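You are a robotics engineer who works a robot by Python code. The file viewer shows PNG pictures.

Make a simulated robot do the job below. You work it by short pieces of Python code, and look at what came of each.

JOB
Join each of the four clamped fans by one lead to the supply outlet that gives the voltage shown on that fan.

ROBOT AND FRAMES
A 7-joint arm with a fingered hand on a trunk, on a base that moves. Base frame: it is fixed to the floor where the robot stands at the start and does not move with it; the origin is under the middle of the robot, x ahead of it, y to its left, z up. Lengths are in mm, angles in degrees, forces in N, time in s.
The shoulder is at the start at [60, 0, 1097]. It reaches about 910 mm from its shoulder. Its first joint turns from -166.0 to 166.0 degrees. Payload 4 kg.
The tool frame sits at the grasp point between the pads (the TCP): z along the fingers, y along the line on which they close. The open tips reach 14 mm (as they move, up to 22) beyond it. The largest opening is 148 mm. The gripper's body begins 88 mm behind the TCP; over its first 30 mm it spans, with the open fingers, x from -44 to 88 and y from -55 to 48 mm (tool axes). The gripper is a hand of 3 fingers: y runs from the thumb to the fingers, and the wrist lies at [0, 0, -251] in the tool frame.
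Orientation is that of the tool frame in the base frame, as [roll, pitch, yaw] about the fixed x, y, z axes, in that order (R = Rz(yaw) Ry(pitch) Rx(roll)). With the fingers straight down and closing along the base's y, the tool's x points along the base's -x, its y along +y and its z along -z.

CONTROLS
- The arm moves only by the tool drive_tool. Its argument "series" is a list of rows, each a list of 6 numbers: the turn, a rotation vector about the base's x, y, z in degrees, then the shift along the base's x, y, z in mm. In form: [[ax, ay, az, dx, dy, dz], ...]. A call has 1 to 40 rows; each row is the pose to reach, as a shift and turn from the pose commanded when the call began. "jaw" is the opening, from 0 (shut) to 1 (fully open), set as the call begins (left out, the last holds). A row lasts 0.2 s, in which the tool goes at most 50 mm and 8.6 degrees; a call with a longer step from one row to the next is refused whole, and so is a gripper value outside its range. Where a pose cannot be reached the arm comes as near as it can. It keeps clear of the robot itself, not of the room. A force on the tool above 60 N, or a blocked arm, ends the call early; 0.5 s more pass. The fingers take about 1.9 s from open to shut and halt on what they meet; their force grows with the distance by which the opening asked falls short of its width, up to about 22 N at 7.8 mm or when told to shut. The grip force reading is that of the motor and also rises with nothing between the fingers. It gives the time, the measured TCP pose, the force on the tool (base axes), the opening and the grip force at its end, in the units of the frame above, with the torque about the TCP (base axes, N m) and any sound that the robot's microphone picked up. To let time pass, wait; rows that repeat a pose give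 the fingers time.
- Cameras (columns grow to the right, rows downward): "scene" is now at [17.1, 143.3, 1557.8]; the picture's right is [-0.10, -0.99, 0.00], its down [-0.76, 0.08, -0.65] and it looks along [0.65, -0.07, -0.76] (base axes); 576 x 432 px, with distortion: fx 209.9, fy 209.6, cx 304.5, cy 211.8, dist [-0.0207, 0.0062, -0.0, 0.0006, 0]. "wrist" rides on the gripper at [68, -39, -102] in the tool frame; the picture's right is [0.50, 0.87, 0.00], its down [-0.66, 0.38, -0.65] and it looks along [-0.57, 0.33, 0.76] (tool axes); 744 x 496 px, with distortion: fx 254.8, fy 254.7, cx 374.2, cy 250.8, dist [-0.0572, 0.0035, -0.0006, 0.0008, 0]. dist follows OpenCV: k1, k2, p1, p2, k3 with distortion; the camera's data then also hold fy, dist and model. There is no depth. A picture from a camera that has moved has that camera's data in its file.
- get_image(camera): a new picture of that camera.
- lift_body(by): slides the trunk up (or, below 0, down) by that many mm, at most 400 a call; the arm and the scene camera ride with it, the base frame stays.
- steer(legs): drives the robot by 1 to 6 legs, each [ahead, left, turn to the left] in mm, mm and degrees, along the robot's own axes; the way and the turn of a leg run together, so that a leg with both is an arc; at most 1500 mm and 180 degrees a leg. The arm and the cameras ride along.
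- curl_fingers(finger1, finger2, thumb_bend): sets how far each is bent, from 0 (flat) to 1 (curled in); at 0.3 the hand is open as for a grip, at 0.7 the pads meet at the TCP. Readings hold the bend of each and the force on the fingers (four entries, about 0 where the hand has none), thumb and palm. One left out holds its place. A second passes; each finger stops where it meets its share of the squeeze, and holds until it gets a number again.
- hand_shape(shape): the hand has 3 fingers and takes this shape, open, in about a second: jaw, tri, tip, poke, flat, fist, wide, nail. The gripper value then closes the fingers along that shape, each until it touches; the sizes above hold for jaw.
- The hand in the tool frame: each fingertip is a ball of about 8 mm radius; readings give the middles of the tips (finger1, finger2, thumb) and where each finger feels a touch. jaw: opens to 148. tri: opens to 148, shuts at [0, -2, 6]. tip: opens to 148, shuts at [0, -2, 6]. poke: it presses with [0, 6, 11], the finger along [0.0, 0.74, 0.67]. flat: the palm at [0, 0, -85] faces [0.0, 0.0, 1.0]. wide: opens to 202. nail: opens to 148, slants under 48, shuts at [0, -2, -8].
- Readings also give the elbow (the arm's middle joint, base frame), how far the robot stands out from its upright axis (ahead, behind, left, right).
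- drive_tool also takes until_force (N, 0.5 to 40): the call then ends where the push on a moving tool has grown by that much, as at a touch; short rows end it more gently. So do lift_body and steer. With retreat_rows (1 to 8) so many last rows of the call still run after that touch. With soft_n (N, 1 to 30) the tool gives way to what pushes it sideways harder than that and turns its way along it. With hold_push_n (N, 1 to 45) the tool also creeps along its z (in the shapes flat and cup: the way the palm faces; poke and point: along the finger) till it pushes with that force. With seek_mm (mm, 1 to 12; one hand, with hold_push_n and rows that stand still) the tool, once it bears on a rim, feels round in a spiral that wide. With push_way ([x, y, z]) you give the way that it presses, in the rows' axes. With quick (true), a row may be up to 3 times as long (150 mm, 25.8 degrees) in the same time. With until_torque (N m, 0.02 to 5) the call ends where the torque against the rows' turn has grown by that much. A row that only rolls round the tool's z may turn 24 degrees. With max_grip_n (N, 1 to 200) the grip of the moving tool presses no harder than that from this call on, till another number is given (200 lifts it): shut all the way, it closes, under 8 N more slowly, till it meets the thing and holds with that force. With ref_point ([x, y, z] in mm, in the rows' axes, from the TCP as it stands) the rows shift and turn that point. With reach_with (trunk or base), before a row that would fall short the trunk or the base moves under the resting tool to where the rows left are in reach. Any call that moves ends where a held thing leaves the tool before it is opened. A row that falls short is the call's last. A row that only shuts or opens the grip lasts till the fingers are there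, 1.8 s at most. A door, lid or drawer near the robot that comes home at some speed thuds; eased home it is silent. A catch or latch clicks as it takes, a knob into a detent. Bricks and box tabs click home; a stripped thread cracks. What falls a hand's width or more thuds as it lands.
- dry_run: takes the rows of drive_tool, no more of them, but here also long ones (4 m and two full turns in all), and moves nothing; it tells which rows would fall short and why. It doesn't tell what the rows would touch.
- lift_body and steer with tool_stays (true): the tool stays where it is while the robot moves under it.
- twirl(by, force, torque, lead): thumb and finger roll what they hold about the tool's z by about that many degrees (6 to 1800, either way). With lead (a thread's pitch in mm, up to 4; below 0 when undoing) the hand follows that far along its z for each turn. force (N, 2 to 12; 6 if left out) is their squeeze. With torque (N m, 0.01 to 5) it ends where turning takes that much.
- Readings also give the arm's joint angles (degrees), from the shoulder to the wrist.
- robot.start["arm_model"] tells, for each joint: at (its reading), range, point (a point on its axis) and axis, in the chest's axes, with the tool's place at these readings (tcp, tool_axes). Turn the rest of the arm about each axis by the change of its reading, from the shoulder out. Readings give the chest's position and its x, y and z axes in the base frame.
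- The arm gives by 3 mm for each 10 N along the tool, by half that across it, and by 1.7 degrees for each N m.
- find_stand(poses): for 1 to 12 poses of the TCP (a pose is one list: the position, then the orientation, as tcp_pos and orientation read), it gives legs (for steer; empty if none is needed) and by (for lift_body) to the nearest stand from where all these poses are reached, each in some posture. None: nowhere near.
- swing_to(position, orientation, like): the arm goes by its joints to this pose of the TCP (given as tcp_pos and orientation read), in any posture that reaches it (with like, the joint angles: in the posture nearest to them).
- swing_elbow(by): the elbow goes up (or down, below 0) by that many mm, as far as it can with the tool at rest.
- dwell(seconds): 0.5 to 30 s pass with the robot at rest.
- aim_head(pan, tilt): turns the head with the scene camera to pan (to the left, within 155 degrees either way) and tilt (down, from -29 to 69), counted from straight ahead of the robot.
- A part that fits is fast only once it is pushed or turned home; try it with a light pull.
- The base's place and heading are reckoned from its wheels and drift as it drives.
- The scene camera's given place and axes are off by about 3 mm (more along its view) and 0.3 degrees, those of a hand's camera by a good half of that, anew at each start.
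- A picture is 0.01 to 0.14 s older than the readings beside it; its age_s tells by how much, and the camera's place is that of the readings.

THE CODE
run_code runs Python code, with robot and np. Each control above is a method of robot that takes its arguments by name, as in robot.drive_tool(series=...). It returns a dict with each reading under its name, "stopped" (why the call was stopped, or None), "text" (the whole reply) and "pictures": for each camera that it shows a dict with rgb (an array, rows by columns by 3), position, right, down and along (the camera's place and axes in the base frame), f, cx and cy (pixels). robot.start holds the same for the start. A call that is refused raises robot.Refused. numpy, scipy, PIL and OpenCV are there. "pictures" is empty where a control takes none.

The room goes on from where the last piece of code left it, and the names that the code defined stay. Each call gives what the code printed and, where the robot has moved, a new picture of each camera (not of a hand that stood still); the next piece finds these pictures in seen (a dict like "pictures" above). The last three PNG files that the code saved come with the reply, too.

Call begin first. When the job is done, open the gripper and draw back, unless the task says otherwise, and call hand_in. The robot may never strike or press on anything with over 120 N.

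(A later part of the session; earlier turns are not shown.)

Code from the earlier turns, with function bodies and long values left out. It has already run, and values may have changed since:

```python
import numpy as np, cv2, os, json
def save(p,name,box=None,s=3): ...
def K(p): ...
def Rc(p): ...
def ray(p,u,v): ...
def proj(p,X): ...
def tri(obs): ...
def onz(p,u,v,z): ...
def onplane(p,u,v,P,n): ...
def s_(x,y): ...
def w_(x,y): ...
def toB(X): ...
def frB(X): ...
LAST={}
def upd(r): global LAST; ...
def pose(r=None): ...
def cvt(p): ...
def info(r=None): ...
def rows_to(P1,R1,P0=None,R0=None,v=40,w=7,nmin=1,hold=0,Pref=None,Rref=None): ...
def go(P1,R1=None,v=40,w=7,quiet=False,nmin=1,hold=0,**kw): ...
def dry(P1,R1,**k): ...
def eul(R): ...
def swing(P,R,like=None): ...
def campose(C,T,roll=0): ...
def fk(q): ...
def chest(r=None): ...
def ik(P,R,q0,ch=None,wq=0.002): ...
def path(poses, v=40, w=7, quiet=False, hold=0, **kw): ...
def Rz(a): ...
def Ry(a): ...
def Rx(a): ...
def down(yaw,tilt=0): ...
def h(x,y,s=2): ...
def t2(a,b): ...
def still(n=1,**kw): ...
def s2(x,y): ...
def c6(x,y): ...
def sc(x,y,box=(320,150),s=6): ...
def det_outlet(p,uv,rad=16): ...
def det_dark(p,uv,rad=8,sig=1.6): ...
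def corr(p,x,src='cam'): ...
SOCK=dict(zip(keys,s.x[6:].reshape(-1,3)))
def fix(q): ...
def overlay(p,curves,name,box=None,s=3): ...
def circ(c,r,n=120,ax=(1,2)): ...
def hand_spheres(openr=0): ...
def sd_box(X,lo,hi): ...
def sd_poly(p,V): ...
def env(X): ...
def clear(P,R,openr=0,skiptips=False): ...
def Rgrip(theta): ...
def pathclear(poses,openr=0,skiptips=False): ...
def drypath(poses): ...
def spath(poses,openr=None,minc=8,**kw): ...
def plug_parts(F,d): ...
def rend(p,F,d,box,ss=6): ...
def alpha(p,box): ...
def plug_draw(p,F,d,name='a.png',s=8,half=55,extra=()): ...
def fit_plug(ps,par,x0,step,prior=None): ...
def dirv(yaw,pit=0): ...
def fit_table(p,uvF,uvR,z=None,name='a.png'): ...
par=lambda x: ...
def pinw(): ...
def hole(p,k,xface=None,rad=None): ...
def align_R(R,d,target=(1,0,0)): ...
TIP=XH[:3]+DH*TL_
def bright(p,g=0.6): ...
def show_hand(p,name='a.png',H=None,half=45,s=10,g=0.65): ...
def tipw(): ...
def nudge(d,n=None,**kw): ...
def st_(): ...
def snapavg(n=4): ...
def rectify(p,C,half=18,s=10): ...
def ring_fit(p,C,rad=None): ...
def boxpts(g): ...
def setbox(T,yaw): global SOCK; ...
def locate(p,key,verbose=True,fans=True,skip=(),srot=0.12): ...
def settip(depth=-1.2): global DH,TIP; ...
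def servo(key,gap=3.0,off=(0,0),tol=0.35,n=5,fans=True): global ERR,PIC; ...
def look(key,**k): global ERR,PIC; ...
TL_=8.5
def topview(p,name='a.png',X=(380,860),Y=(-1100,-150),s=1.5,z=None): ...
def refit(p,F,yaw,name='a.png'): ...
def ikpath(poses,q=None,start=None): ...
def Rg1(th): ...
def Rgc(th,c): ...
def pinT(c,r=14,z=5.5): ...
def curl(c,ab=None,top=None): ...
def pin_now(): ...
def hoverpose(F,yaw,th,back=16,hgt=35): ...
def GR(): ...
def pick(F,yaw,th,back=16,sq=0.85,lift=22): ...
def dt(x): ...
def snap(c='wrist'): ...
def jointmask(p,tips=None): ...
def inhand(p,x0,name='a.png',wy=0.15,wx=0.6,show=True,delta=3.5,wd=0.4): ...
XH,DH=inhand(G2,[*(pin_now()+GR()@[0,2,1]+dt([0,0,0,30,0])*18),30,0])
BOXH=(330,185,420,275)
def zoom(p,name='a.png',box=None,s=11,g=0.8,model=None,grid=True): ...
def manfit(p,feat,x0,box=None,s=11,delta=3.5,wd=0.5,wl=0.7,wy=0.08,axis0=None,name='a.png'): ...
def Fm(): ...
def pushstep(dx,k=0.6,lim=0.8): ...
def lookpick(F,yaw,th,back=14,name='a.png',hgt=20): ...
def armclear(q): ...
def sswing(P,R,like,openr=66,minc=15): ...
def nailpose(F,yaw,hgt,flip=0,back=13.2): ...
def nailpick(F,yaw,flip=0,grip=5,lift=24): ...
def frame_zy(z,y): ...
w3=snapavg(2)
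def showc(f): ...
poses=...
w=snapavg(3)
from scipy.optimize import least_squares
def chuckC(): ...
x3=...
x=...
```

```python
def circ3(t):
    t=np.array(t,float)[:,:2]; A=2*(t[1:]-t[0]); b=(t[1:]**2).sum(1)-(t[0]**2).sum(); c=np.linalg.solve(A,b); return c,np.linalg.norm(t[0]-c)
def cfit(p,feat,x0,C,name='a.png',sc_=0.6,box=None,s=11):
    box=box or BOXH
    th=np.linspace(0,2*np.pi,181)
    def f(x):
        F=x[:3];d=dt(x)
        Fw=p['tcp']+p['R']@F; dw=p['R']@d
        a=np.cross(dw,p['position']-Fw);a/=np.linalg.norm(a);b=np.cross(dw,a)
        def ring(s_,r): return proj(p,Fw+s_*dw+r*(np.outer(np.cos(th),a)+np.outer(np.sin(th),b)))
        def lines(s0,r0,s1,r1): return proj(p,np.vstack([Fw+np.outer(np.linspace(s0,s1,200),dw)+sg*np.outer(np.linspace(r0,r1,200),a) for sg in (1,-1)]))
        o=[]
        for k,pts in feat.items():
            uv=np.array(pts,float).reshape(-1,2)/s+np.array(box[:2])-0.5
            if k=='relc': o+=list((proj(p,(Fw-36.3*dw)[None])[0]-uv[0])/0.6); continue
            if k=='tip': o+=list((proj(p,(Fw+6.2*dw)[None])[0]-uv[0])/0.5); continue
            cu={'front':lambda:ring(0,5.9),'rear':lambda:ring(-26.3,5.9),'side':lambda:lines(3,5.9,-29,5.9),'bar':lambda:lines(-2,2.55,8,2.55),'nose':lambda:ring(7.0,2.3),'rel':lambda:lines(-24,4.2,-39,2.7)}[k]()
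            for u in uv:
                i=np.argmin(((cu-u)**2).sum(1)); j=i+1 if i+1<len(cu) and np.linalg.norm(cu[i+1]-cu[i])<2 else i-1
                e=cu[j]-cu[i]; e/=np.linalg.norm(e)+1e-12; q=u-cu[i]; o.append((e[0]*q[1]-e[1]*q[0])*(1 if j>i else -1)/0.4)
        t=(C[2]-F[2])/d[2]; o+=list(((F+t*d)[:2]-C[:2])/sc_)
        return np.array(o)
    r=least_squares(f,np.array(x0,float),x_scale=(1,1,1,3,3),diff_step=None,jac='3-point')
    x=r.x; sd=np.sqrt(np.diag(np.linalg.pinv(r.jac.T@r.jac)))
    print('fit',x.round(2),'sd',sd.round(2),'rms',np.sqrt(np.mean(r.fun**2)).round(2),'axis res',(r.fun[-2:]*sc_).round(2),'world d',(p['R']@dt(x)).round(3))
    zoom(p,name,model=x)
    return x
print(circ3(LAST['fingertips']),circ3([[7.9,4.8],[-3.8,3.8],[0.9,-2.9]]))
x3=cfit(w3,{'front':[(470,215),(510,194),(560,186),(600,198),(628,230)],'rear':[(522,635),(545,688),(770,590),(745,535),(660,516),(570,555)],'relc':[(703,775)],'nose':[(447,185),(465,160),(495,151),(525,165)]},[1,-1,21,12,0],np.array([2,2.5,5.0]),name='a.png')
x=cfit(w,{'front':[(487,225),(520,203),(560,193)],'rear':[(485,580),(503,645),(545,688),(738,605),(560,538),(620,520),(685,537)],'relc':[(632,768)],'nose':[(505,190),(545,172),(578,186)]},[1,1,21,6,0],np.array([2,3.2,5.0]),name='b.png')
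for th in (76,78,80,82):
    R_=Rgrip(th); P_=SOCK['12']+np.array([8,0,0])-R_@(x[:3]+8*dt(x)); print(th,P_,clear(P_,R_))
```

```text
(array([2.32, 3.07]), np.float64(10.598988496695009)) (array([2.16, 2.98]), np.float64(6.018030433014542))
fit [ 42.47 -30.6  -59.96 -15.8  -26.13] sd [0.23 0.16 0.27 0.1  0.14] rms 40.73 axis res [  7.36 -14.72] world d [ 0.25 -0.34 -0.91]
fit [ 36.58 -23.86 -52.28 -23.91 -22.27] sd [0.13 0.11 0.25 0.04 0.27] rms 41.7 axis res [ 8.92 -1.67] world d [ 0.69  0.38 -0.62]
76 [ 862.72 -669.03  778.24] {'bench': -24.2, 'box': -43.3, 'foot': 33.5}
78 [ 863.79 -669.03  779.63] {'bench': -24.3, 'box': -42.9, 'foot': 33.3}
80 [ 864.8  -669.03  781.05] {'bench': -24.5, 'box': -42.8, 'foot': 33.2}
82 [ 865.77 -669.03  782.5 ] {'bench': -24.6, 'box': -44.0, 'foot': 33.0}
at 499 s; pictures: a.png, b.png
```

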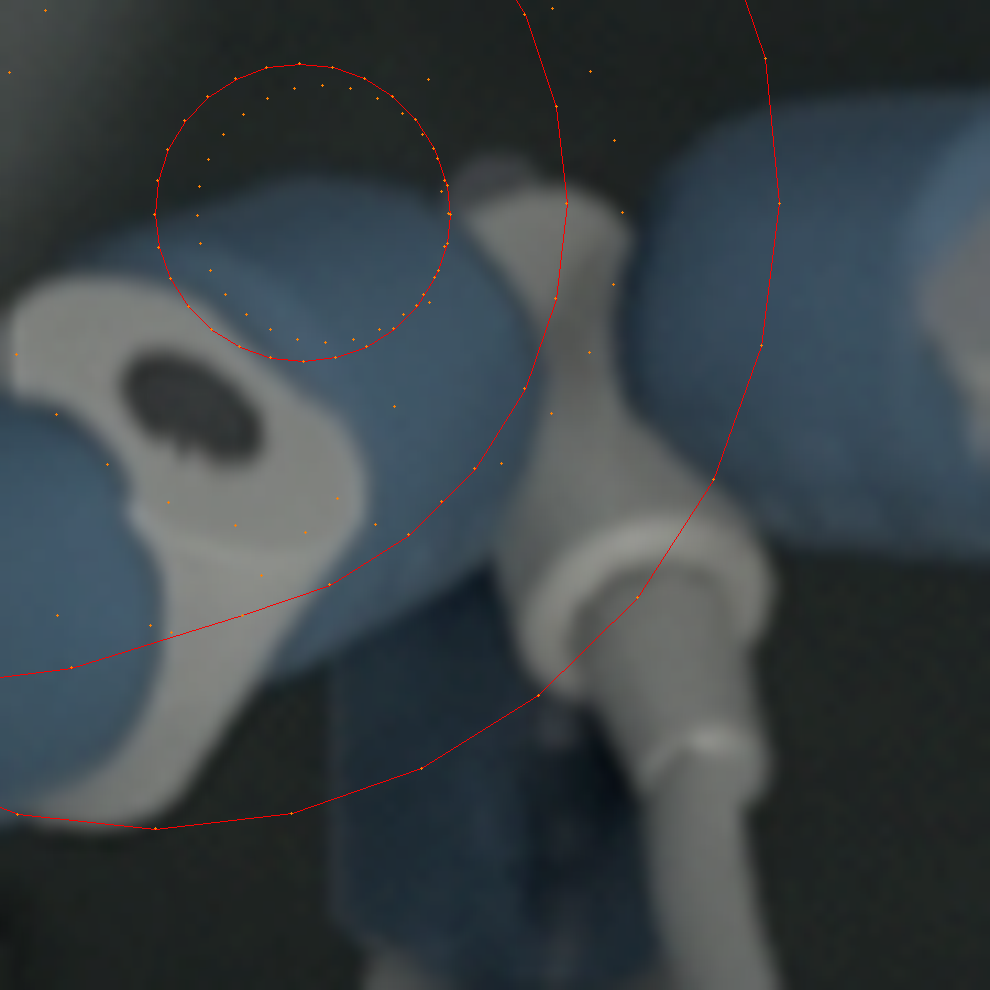

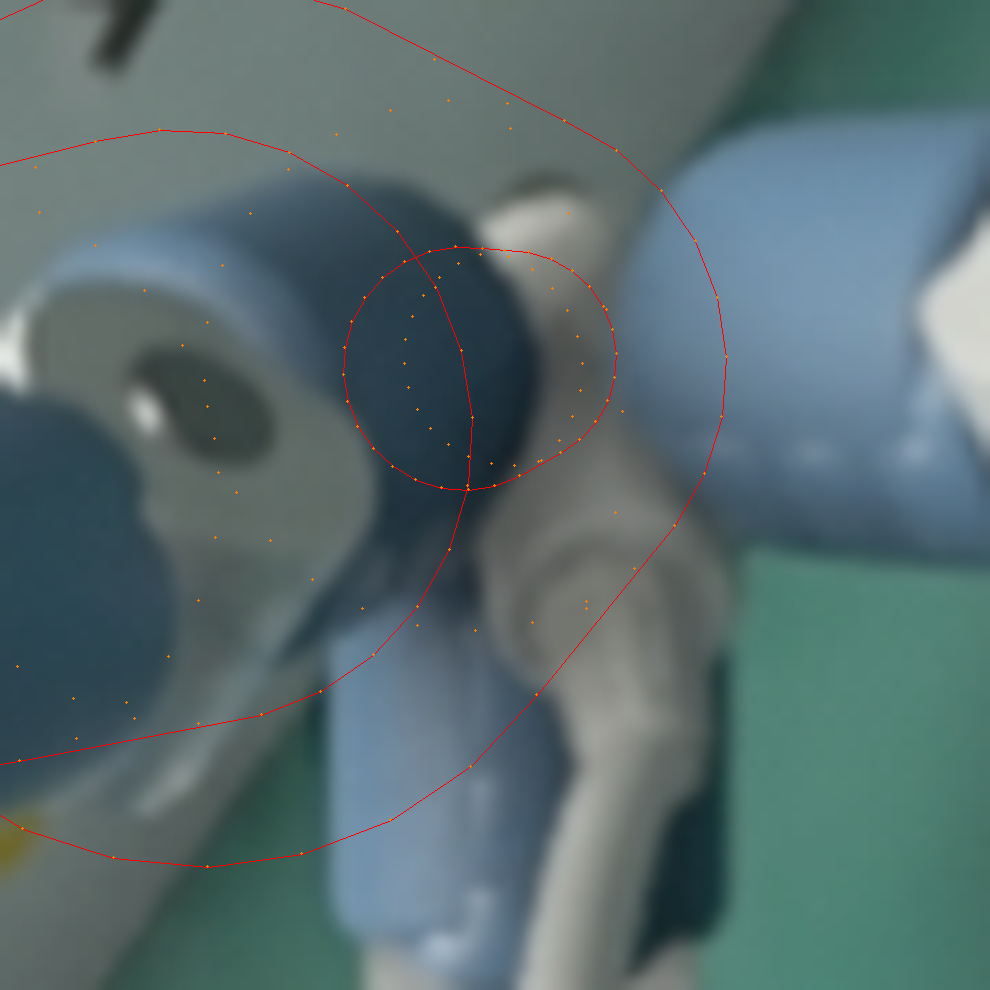

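```python
def cfit(p,feat,x0,C,name='a.png',sc_=0.6,box=None,s=11):
    box=box or BOXH
    th=np.linspace(0,2*np.pi,181)
    def f(x):
        F=x[:3];d=dt(x)
        Fw=p['tcp']+p['R']@F; dw=p['R']@d
        a=np.cross(dw,p['position']-Fw);a/=np.linalg.norm(a);b=np.cross(dw,a)
        def ring(s_,r): return proj(p,Fw+s_*dw+r*(np.outer(np.cos(th),a)+np.outer(np.sin(th),b)))
        def lines(s0,r0,s1,r1): return proj(p,np.vstack([Fw+np.outer(np.linspace(s0,s1,200),dw)+sg*np.outer(np.linspace(r0,r1,200),a) for sg in (1,-1)]))
        o=[]
        for k,pts in feat.items():
            uv=np.array(pts,float).reshape(-1,2)/s+np.array(box[:2])-0.5
            if k=='relc': o+=list((np.ravel(proj(p,Fw-36.3*dw))-uv[0])/0.6); continue
            if k=='tip': o+=list((np.ravel(proj(p,Fw+6.2*dw))-uv[0])/0.5); continue
            cu={'front':lambda:ring(0,5.9),'rear':lambda:ring(-26.3,5.9),'side':lambda:lines(3,5.9,-29,5.9),'bar':lambda:lines(-2,2.55,8,2.55),'nose':lambda:ring(7.5,2.5),'rel':lambda:lines(-24,4.2,-39,2.7)}[k]()
            for u in uv:
                i=np.argmin(((cu-u)**2).sum(1)); j=i+1 if i+1<len(cu) and np.linalg.norm(cu[i+1]-cu[i])<2 else i-1
                e=cu[j]-cu[i]; e/=np.linalg.norm(e)+1e-12; q=u-cu[i]; o.append((e[0]*q[1]-e[1]*q[0])*(1 if j>i else -1)/0.4)
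        t=(C[2]-F[2])/d[2]; o+=list(((F+t*d)[:2]-C[:2])/sc_)
        return np.array(o)
    def jac(x):
        return np.array([(f(x+e)-f(x-e))/(2*np.abs(e).sum()) for e in np.diag([.05,.05,.05,.2,.2])]).T
    r=least_squares(f,np.array(x0,float),jac=jac,x_scale=(1,1,1,3,3))
    x=r.x; sd=np.sqrt(np.diag(np.linalg.pinv(r.jac.T@r.jac)))
    print('fit',x.round(2),'sd',sd.round(2),'rms',np.sqrt(np.mean(r.fun**2)).round(2),'axis res',(r.fun[-2:]*sc_).round(2),'world d',(p['R']@dt(x)).round(3))
    zoom(p,name,model=x)
    return x
x3=cfit(w3,{'front':[(470,215),(510,194),(560,186),(600,198),(628,230)],'rear':[(522,635),(545,688),(770,590),(745,535),(660,516),(570,555)],'relc':[(703,775)],'nose':[(447,185),(465,160),(495,151),(525,165)]},[1,-1,21,12,0],np.array([2,2.5,5.0]),name='a.png')
x=cfit(w,{'front':[(487,225),(520,203),(560,193)],'rear':[(485,580),(503,645),(545,688),(738,605),(560,538),(620,520),(685,537)],'relc':[(632,768)],'nose':[(505,190),(545,172),(578,186)]},[1,1,21,6,0],np.array([2,3.2,5.0]),name='b.png')
for th in (76,78,80,82):
    R_=Rgrip(th); P_=SOCK['12']+np.array([8,0,0])-R_@(x[:3]+8*dt(x)); print(th,P_,clear(P_,R_))
```

```text
fit [ 1.56 -0.86 20.41 13.08 -1.42] sd [0.33 0.22 0.66 0.39 0.37] rms 0.95 axis res [-0.04  0.22] world d [-0.23  0.09 -0.97]
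fit [ 1.09  1.66 22.05  5.43  0.68] sd [0.36 0.25 0.69 0.39 0.41] rms 1.39 axis res [-1.11  0.08] world d [ 0.98 -0.01 -0.22]
76 [ 794.7  -701.4   817.63] {'bench': 15.2, 'box': 3.3, 'foot': 22.6}
78 [ 794.44 -701.4   816.61] {'bench': 12.6, 'box': 4.0, 'foot': 24.3}
80 [ 794.2  -701.4   815.59] {'bench': 10.1, 'box': 4.8, 'foot': 25.8}
82 [ 794.01 -701.4   814.56] {'bench': 7.5, 'box': 5.5, 'foot': 27.3}
at 499 s; pictures: a.png, b.png
```

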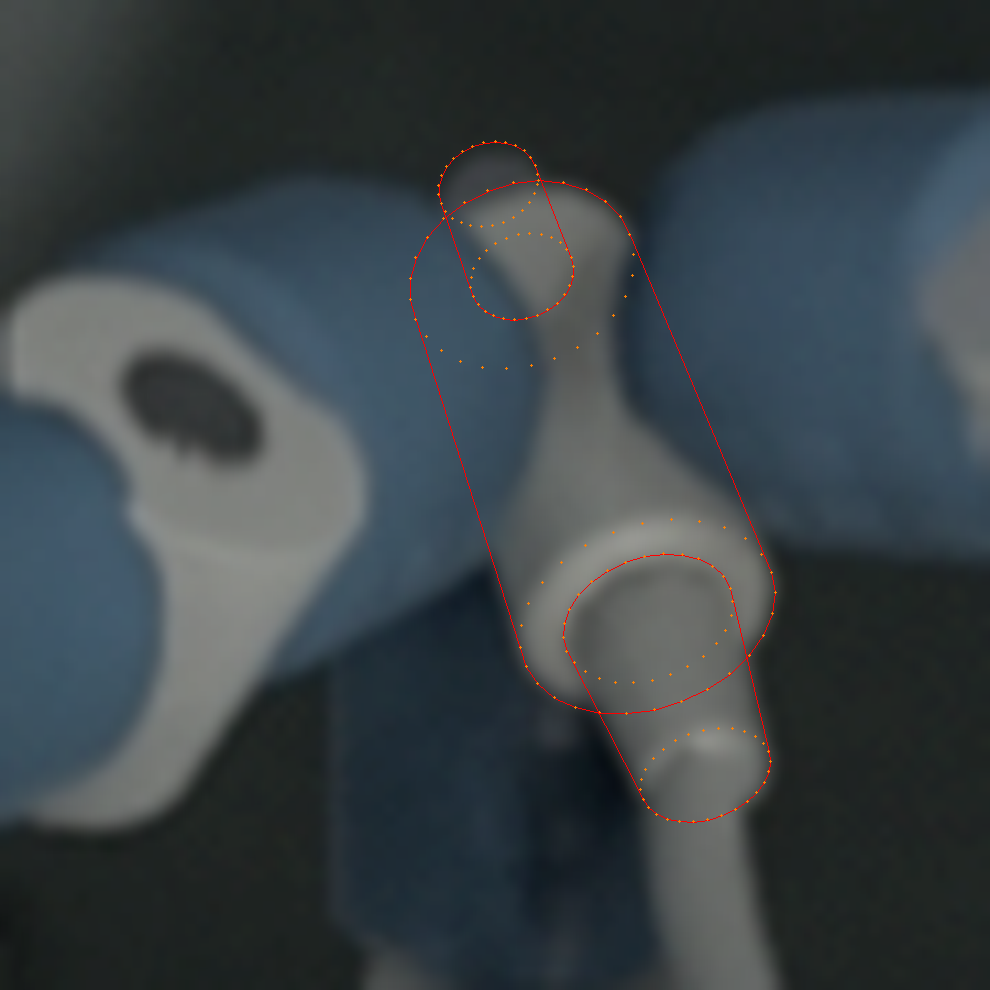

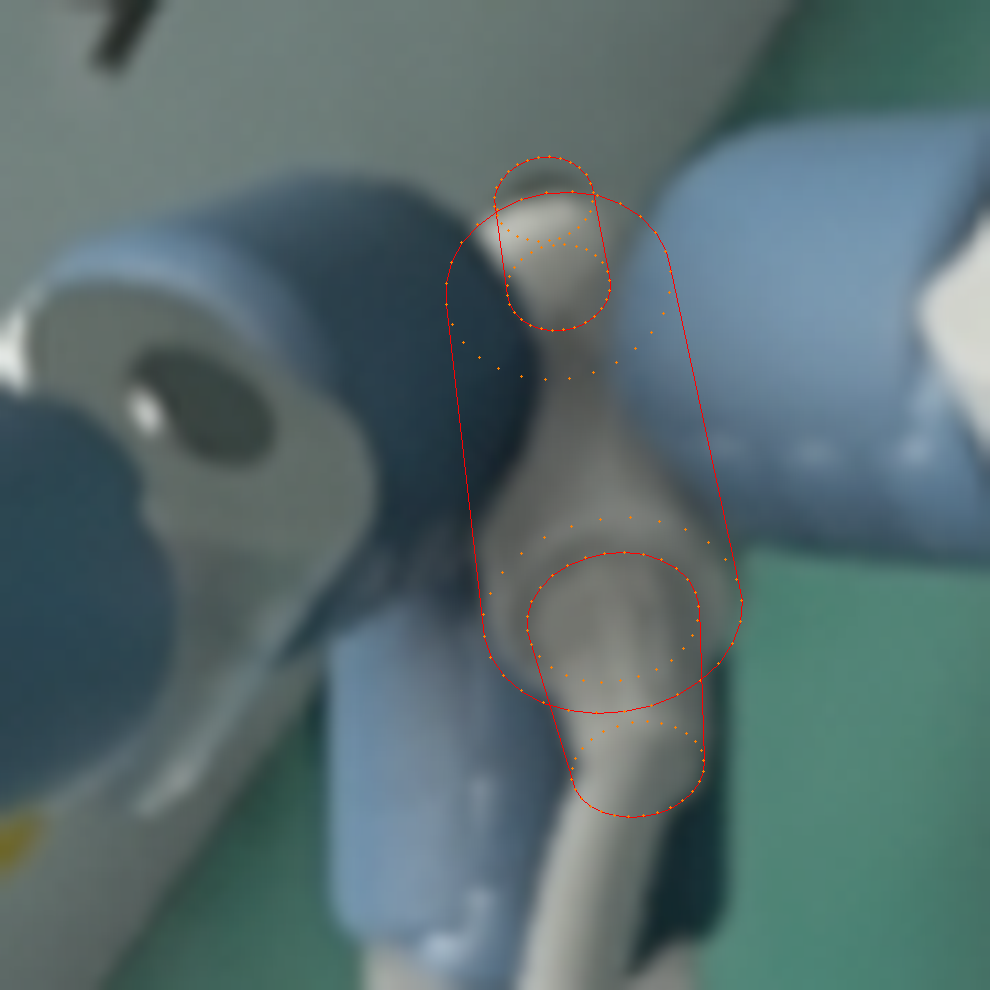

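```python
XH=np.array([1.3,1.4,21.3,5.8,-0.3]); settip(0); print(TIP,DH,TL_)
r=still(1,jaw=0,max_grip_n=14)
Ri=Rgrip(80)
Pi=SOCK['12']-np.array([8,0,0])-Ri@TIP
r=spath([(Pi+np.array([-15,0,6]),Ri),(Pi,Ri)],v=8,w=3,minc=5)
servo('12',gap=4.0)
w=snapavg(3); zoom(w,'a.png',model=XH,grid=False) ; zoom(w,'b.png'); info()
```

```text
[ 1.26  0.54 29.76] [-0.01 -0.1   0.99] 8.5
clear {'bench': 9.7, 'box': 20.6, 'foot': 37.4}
t 502.1 stop None P [ 779.21 -702.11  813.5 ] x [-0.   -1.    0.01] y [-0.17 -0.01 -0.98] z [ 0.98 -0.   -0.17]
  F [ 0.29 -0.34 -0.2 ] T [0.03 0.05 0.01] w 8.3 gf 14.5 ff [17.3, 13.9, 0.0, 0.1, 6.8, 0.1] tips [[12.1, 6.2, 5.6], [-8.0, 5.5, 5.2], [0.2, -9.4, 4.7]]
  q [45.4, 101.4, 60.3, 87.1, -25.0, -48.7, 120.6] elbow [ 320.35 -883.52 1020.8 ] base [   9.27 -676.15] 0.2 chest z 1108.4 [('touch', [[7.2, 5.0, 5.8], [-4.1, 4.5, 5.8], [1.6, -3.6, 6.6]])]
  tip-hole [-7.1  -2.5  -1.05]
  tip-hole [-4.29  0.05  0.38]
  tip-hole [-4.22 -0.04  0.53]
  tip-hole [-4.31 -0.11  0.51]
  tip-hole [-4.11  0.1  -0.89]
t 504.1 stop None P [ 780.89 -700.21  812.5 ] x [-0.   -1.    0.01] y [-0.17 -0.01 -0.98] z [ 0.98 -0.   -0.17]
  F [-0.49 -0.12  0.6 ] T [-0.03 -0.01 -0.03] w 7.9 gf 14.0 ff [16.9, 13.4, 0.1, 0.0, 6.9, 0.0] tips [[12.1, 6.2, 5.6], [-8.0, 5.5, 5.2], [0.2, -9.4, 4.7]]
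  q [44.8, 101.5, 60.5, 86.4, -24.7, -48.5, 120.6] elbow [ 323.12 -884.16 1023.8 ] base [   9.27 -676.15] 0.2 chest z 1108.4 [('touch', [[7.2, 4.1, 5.2], [-3.7, 4.0, 5.1], [0.7, -4.2, 6.1]])]
at 504 s; pictures: scene, wrist, a.png, b.png
```

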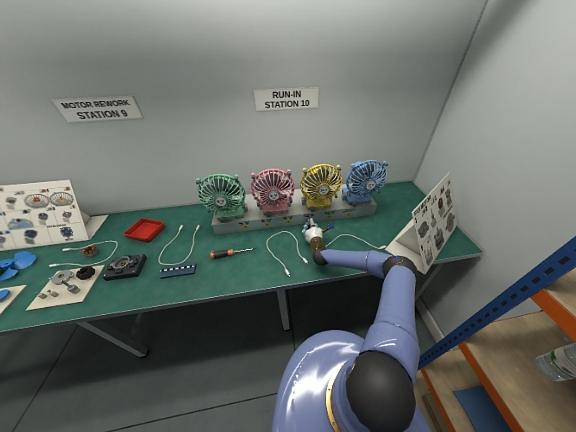

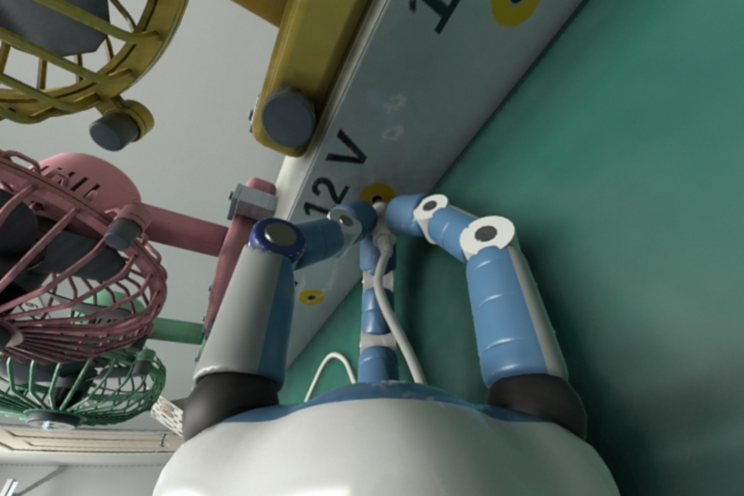

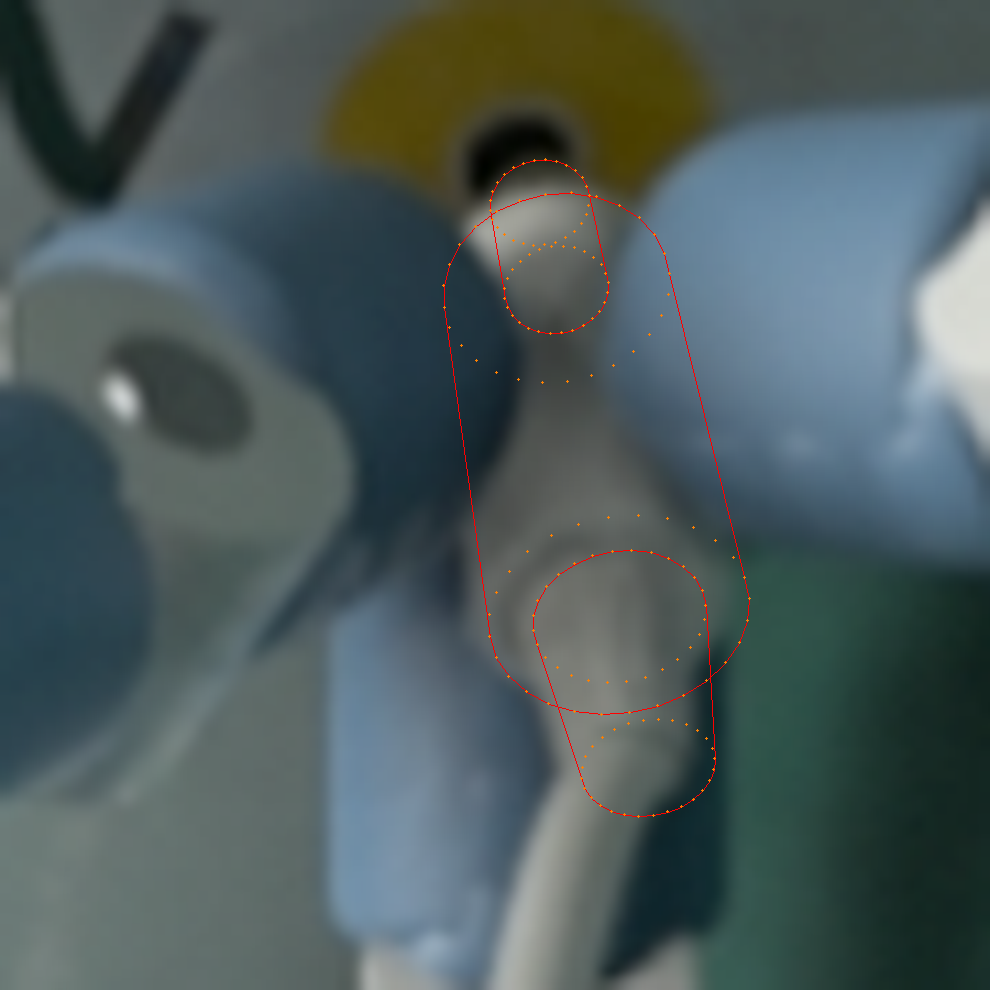

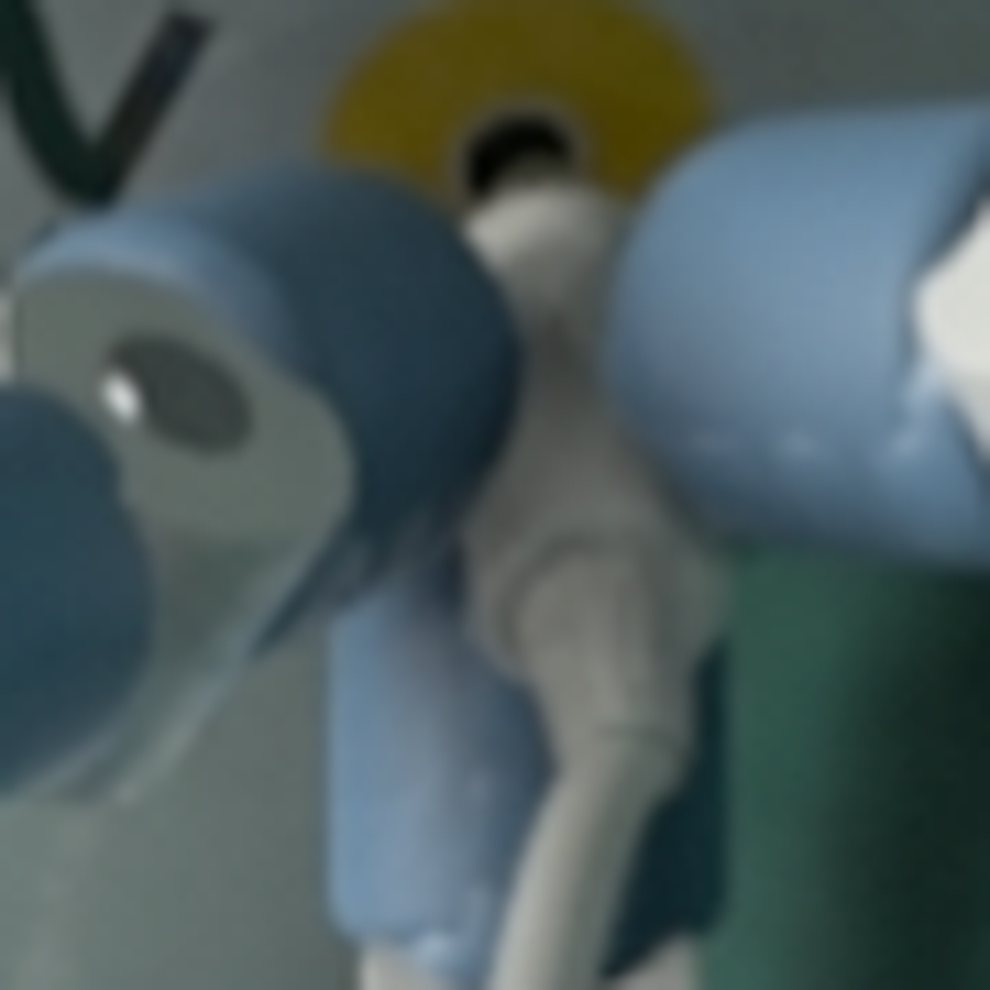

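```python
x=cfit(w,{'front':[(475,218),(505,195),(550,183),(595,193)],'rear':[(464,570),(475,630),(520,678),(725,590),(715,635)],'relc':[(618,755)],'nose':[(503,178),(540,155),(572,168)]},XH,np.array([1.7,2.4,5.0]),name='a.png')
XH=x; settip(0); print(TIP)
servo('12',gap=2.0,n=4)
w=snapavg(3); zoom(w,'b.png')
r=nudge([6,0,0],n=12,until_force=2.5); st_(); look('12'); zoom(PIC,'c.png')
```

```text
fit [ 1.69  0.96 21.71  4.08  0.61] sd [0.35 0.24 0.67 0.44 0.52] rms 0.94 axis res [-0.19 -0.25] world d [ 0.99 -0.01 -0.1 ]
[ 1.78  0.35 30.19]
  tip-hole [-3.62 -0.4  -0.79]
  tip-hole [-2.57 -0.4   0.06]
  tip-hole [-1.32 -0.13 -0.32]
t 507.3 tip [ 817.09 -701.76  808.32] F [-0.3   0.56  0.2 ] T [0.01 0.06 0.  ] ff [16.8, 14.0, 0.0, 0.0, 7.4, 0.1] pin [1.55 5.75 5.3 ] 20.700000000000003 stopped in row 7: the force on []
  tip-hole [ 0.95 -0.36 -0.06]
at 507 s; pictures: scene, wrist, a.png, b.png, c.png
```

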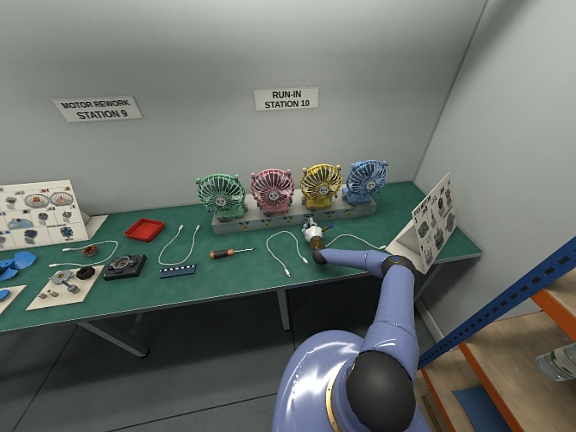

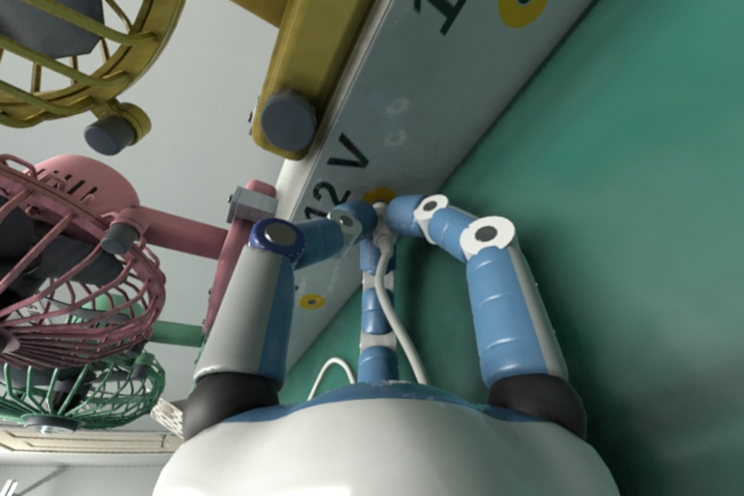

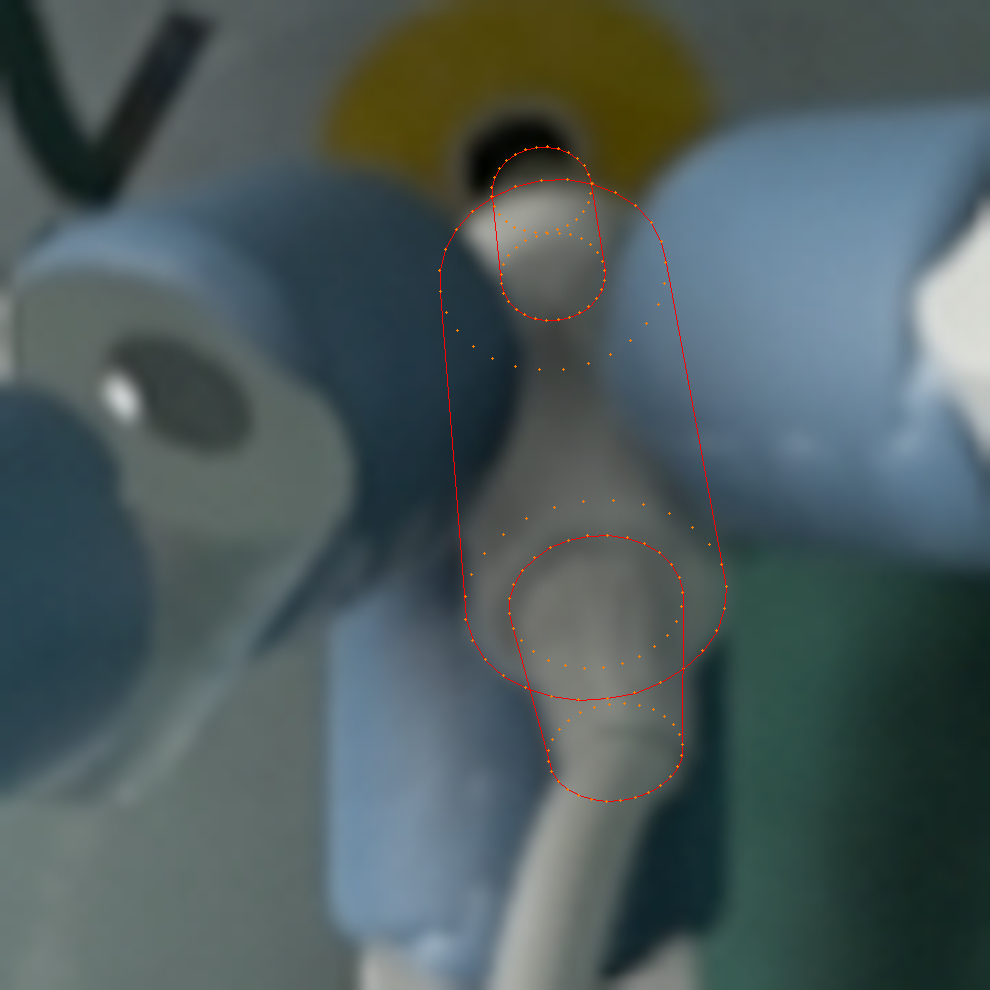

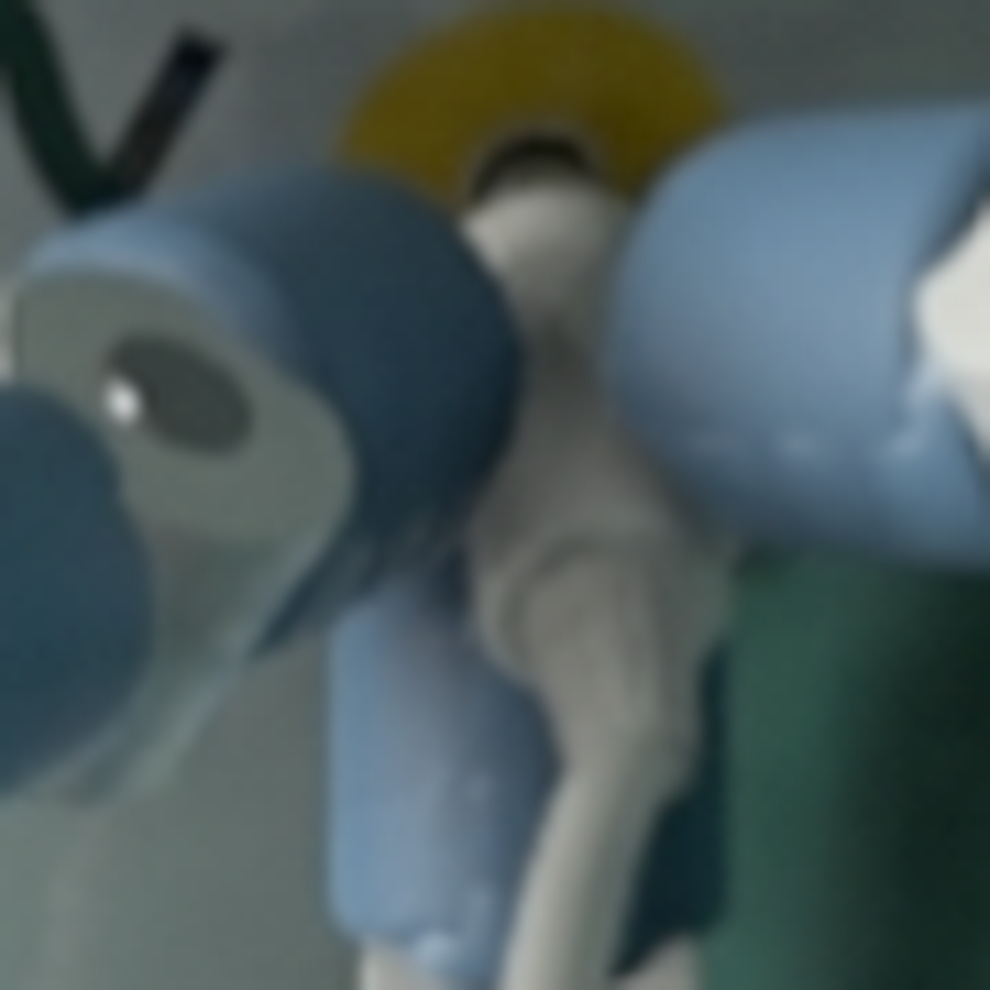

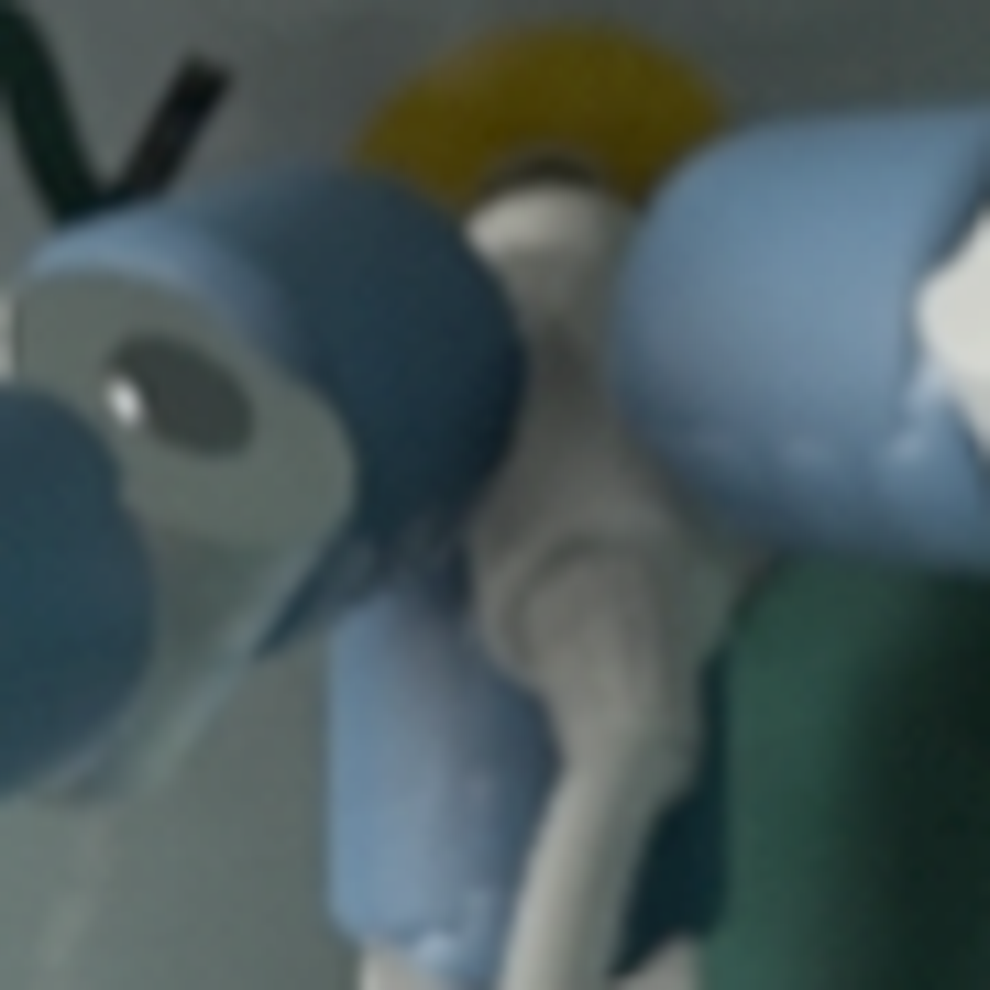

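```python
print(LAST['text'][:300])
def push1(dx,dy=0,dz=0,n=2,key=None):
    r=nudge([dx,dy,dz],n=n); t1=r['text']
    upd(robot.dwell(seconds=0.5)); P,R=pose()
    snd=[s for s in (r.get('sound'),LAST.get('sound')) if s]
    extra={k:v for k,v in r.items() if k not in KEYS0}
    print('tip',(P+R@TIP).round(1),'F',Fm().round(1),'T',toB(np.array(LAST['wrist_torque'])).round(2),'ff',LAST['finger forces'][:2],LAST['finger forces'][4],r['stopped'] or '',extra or '')
    if key: look(key)
    return Fm()
KEYS0=set(LAST.keys())|{'mean force'}
for i in range(6):
    F=push1(1.0)
    if F[0]<-11: break
look('12'); zoom(PIC,'c.png')
```

```text
time_s: 507.3
tcp_pos: [998.9, -334.9, 813.9]
orientation: [-100.0, -0.3, -66.9]
wrist_force: [-0.5, 0.4, 0.2]
wrist_torque: [-0.01, 0.06, 0.0]
grip_width: 7.8
grip_force: 14.3
shape: tip
bend: [0.68, 0.69, 0.68]
finger forces: [16.8, 14.0, 0.0, 0.0, 7.4, 0.1]
fingertips: [[11.9, 7.0, 5.9], [-8.8, 4
tip [ 815.6 -702.4  810.3] F [-2.1  0.6 -0.5] T [0.   0.   0.03] ff [17.1, 14.4] 7.1  
tip [ 815.7 -702.5  810.2] F [-3.1  0.2 -0.3] T [-0.01  0.01  0.01] ff [17.0, 14.2] 7.3  
tip [ 817.8 -702.5  809.9] F [-4.1  0.5 -0.1] T [ 0.03 -0.01  0.01] ff [16.9, 14.4] 7.5  
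tip [ 817.8 -703.2  810.3] F [-4.8  0.8 -0.1] T [0.01 0.03 0.03] ff [17.4, 14.9] 7.5  
tip [ 818.2 -703.   810.3] F [-5.8  0.2 -0. ] T [ 0.    0.01 -0.03] ff [17.7, 14.8] 7.5  
tip [ 818.5 -702.5  809.5] F [-7.2  0.1 -0.3] T [0.01 0.06 0.01] ff [17.6, 15.1] 7.6  
  tip-hole [4.03 0.1  0.32]
at 516 s; pictures: scene, wrist, c.png
```

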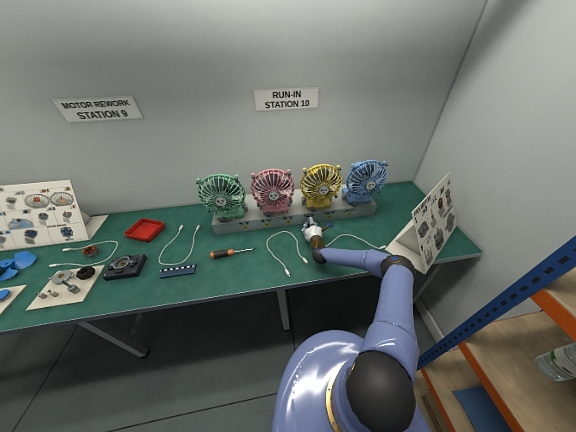

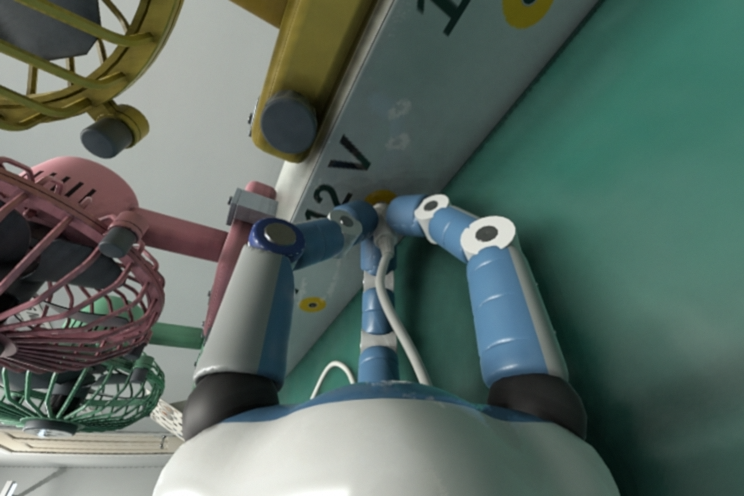

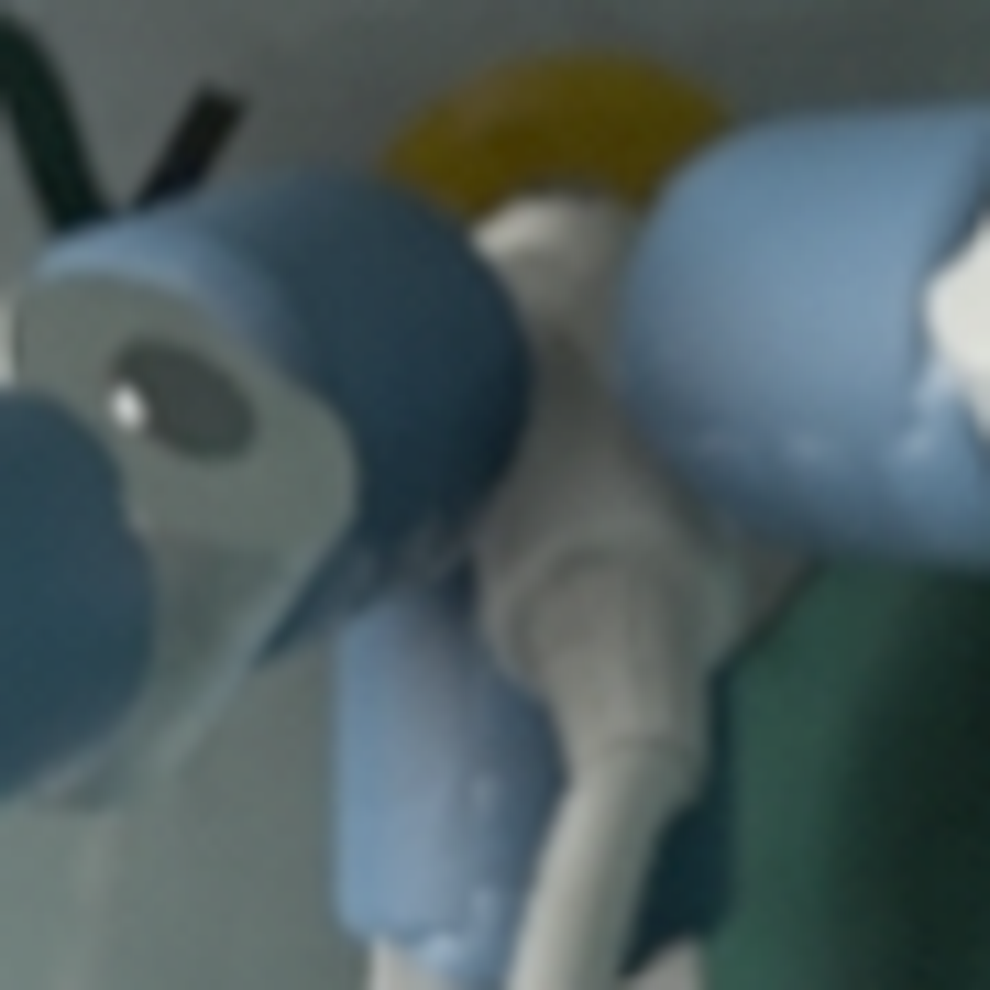

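```python
for i in range(8):
    F=push1(1.5,key='12')
    if F[0]<-15.5: break
zoom(PIC,'c.png')
```

```text
tip [ 820.5 -701.9  808.2] F [-9.   0.1  0.8] T [-0.01  0.04 -0.05] ff [17.8, 15.2] 8.4  
  tip-hole [ 4.94  0.11 -0.29]
tip [ 820.9 -701.9  808.4] F [-10.5  -0.2   0.6] T [-0.02  0.02 -0.03] ff [17.9, 15.6] 8.5  
  tip-hole [ 5.74  0.65 -0.41]
tip [ 821.5 -700.7  809.5] F [-7.7  0.7  0.2] T [ 0.03  0.05 -0.01] ff [17.4, 15.7] 8.8  
  tip-hole [ 8.    0.42 -0.5 ]
tip [ 823.6 -702.   808.8] F [-8.2  0.9 -0. ] T [ 0.01  0.03 -0.02] ff [17.4, 15.5] 7.7  {'heard': 'snap'}
  tip-hole [ 8.82  0.08 -0.49]
tip [ 825.1 -701.7  809.8] F [-11.1  -0.5  -0.2] T [ 0.03 -0.01 -0.04] ff [18.3, 15.6] 8.0  
  tip-hole [ 9.73  0.34 -0.82]
tip [ 825.4 -701.7  809.6] F [-13.3  -0.3  -0.3] T [ 0.05  0.01 -0.03] ff [18.6, 15.7] 8.8  
  tip-hole [ 9.98  0.35 -1.  ]
tip [ 824.8 -702.   808.4] F [-16.2  -0.8  -1.2] T [ 0.02  0.07 -0.03] ff [19.2, 16.3] 8.6  
  tip-hole [10.21  0.12 -0.47]
at 526 s; pictures: scene, wrist, c.png
```

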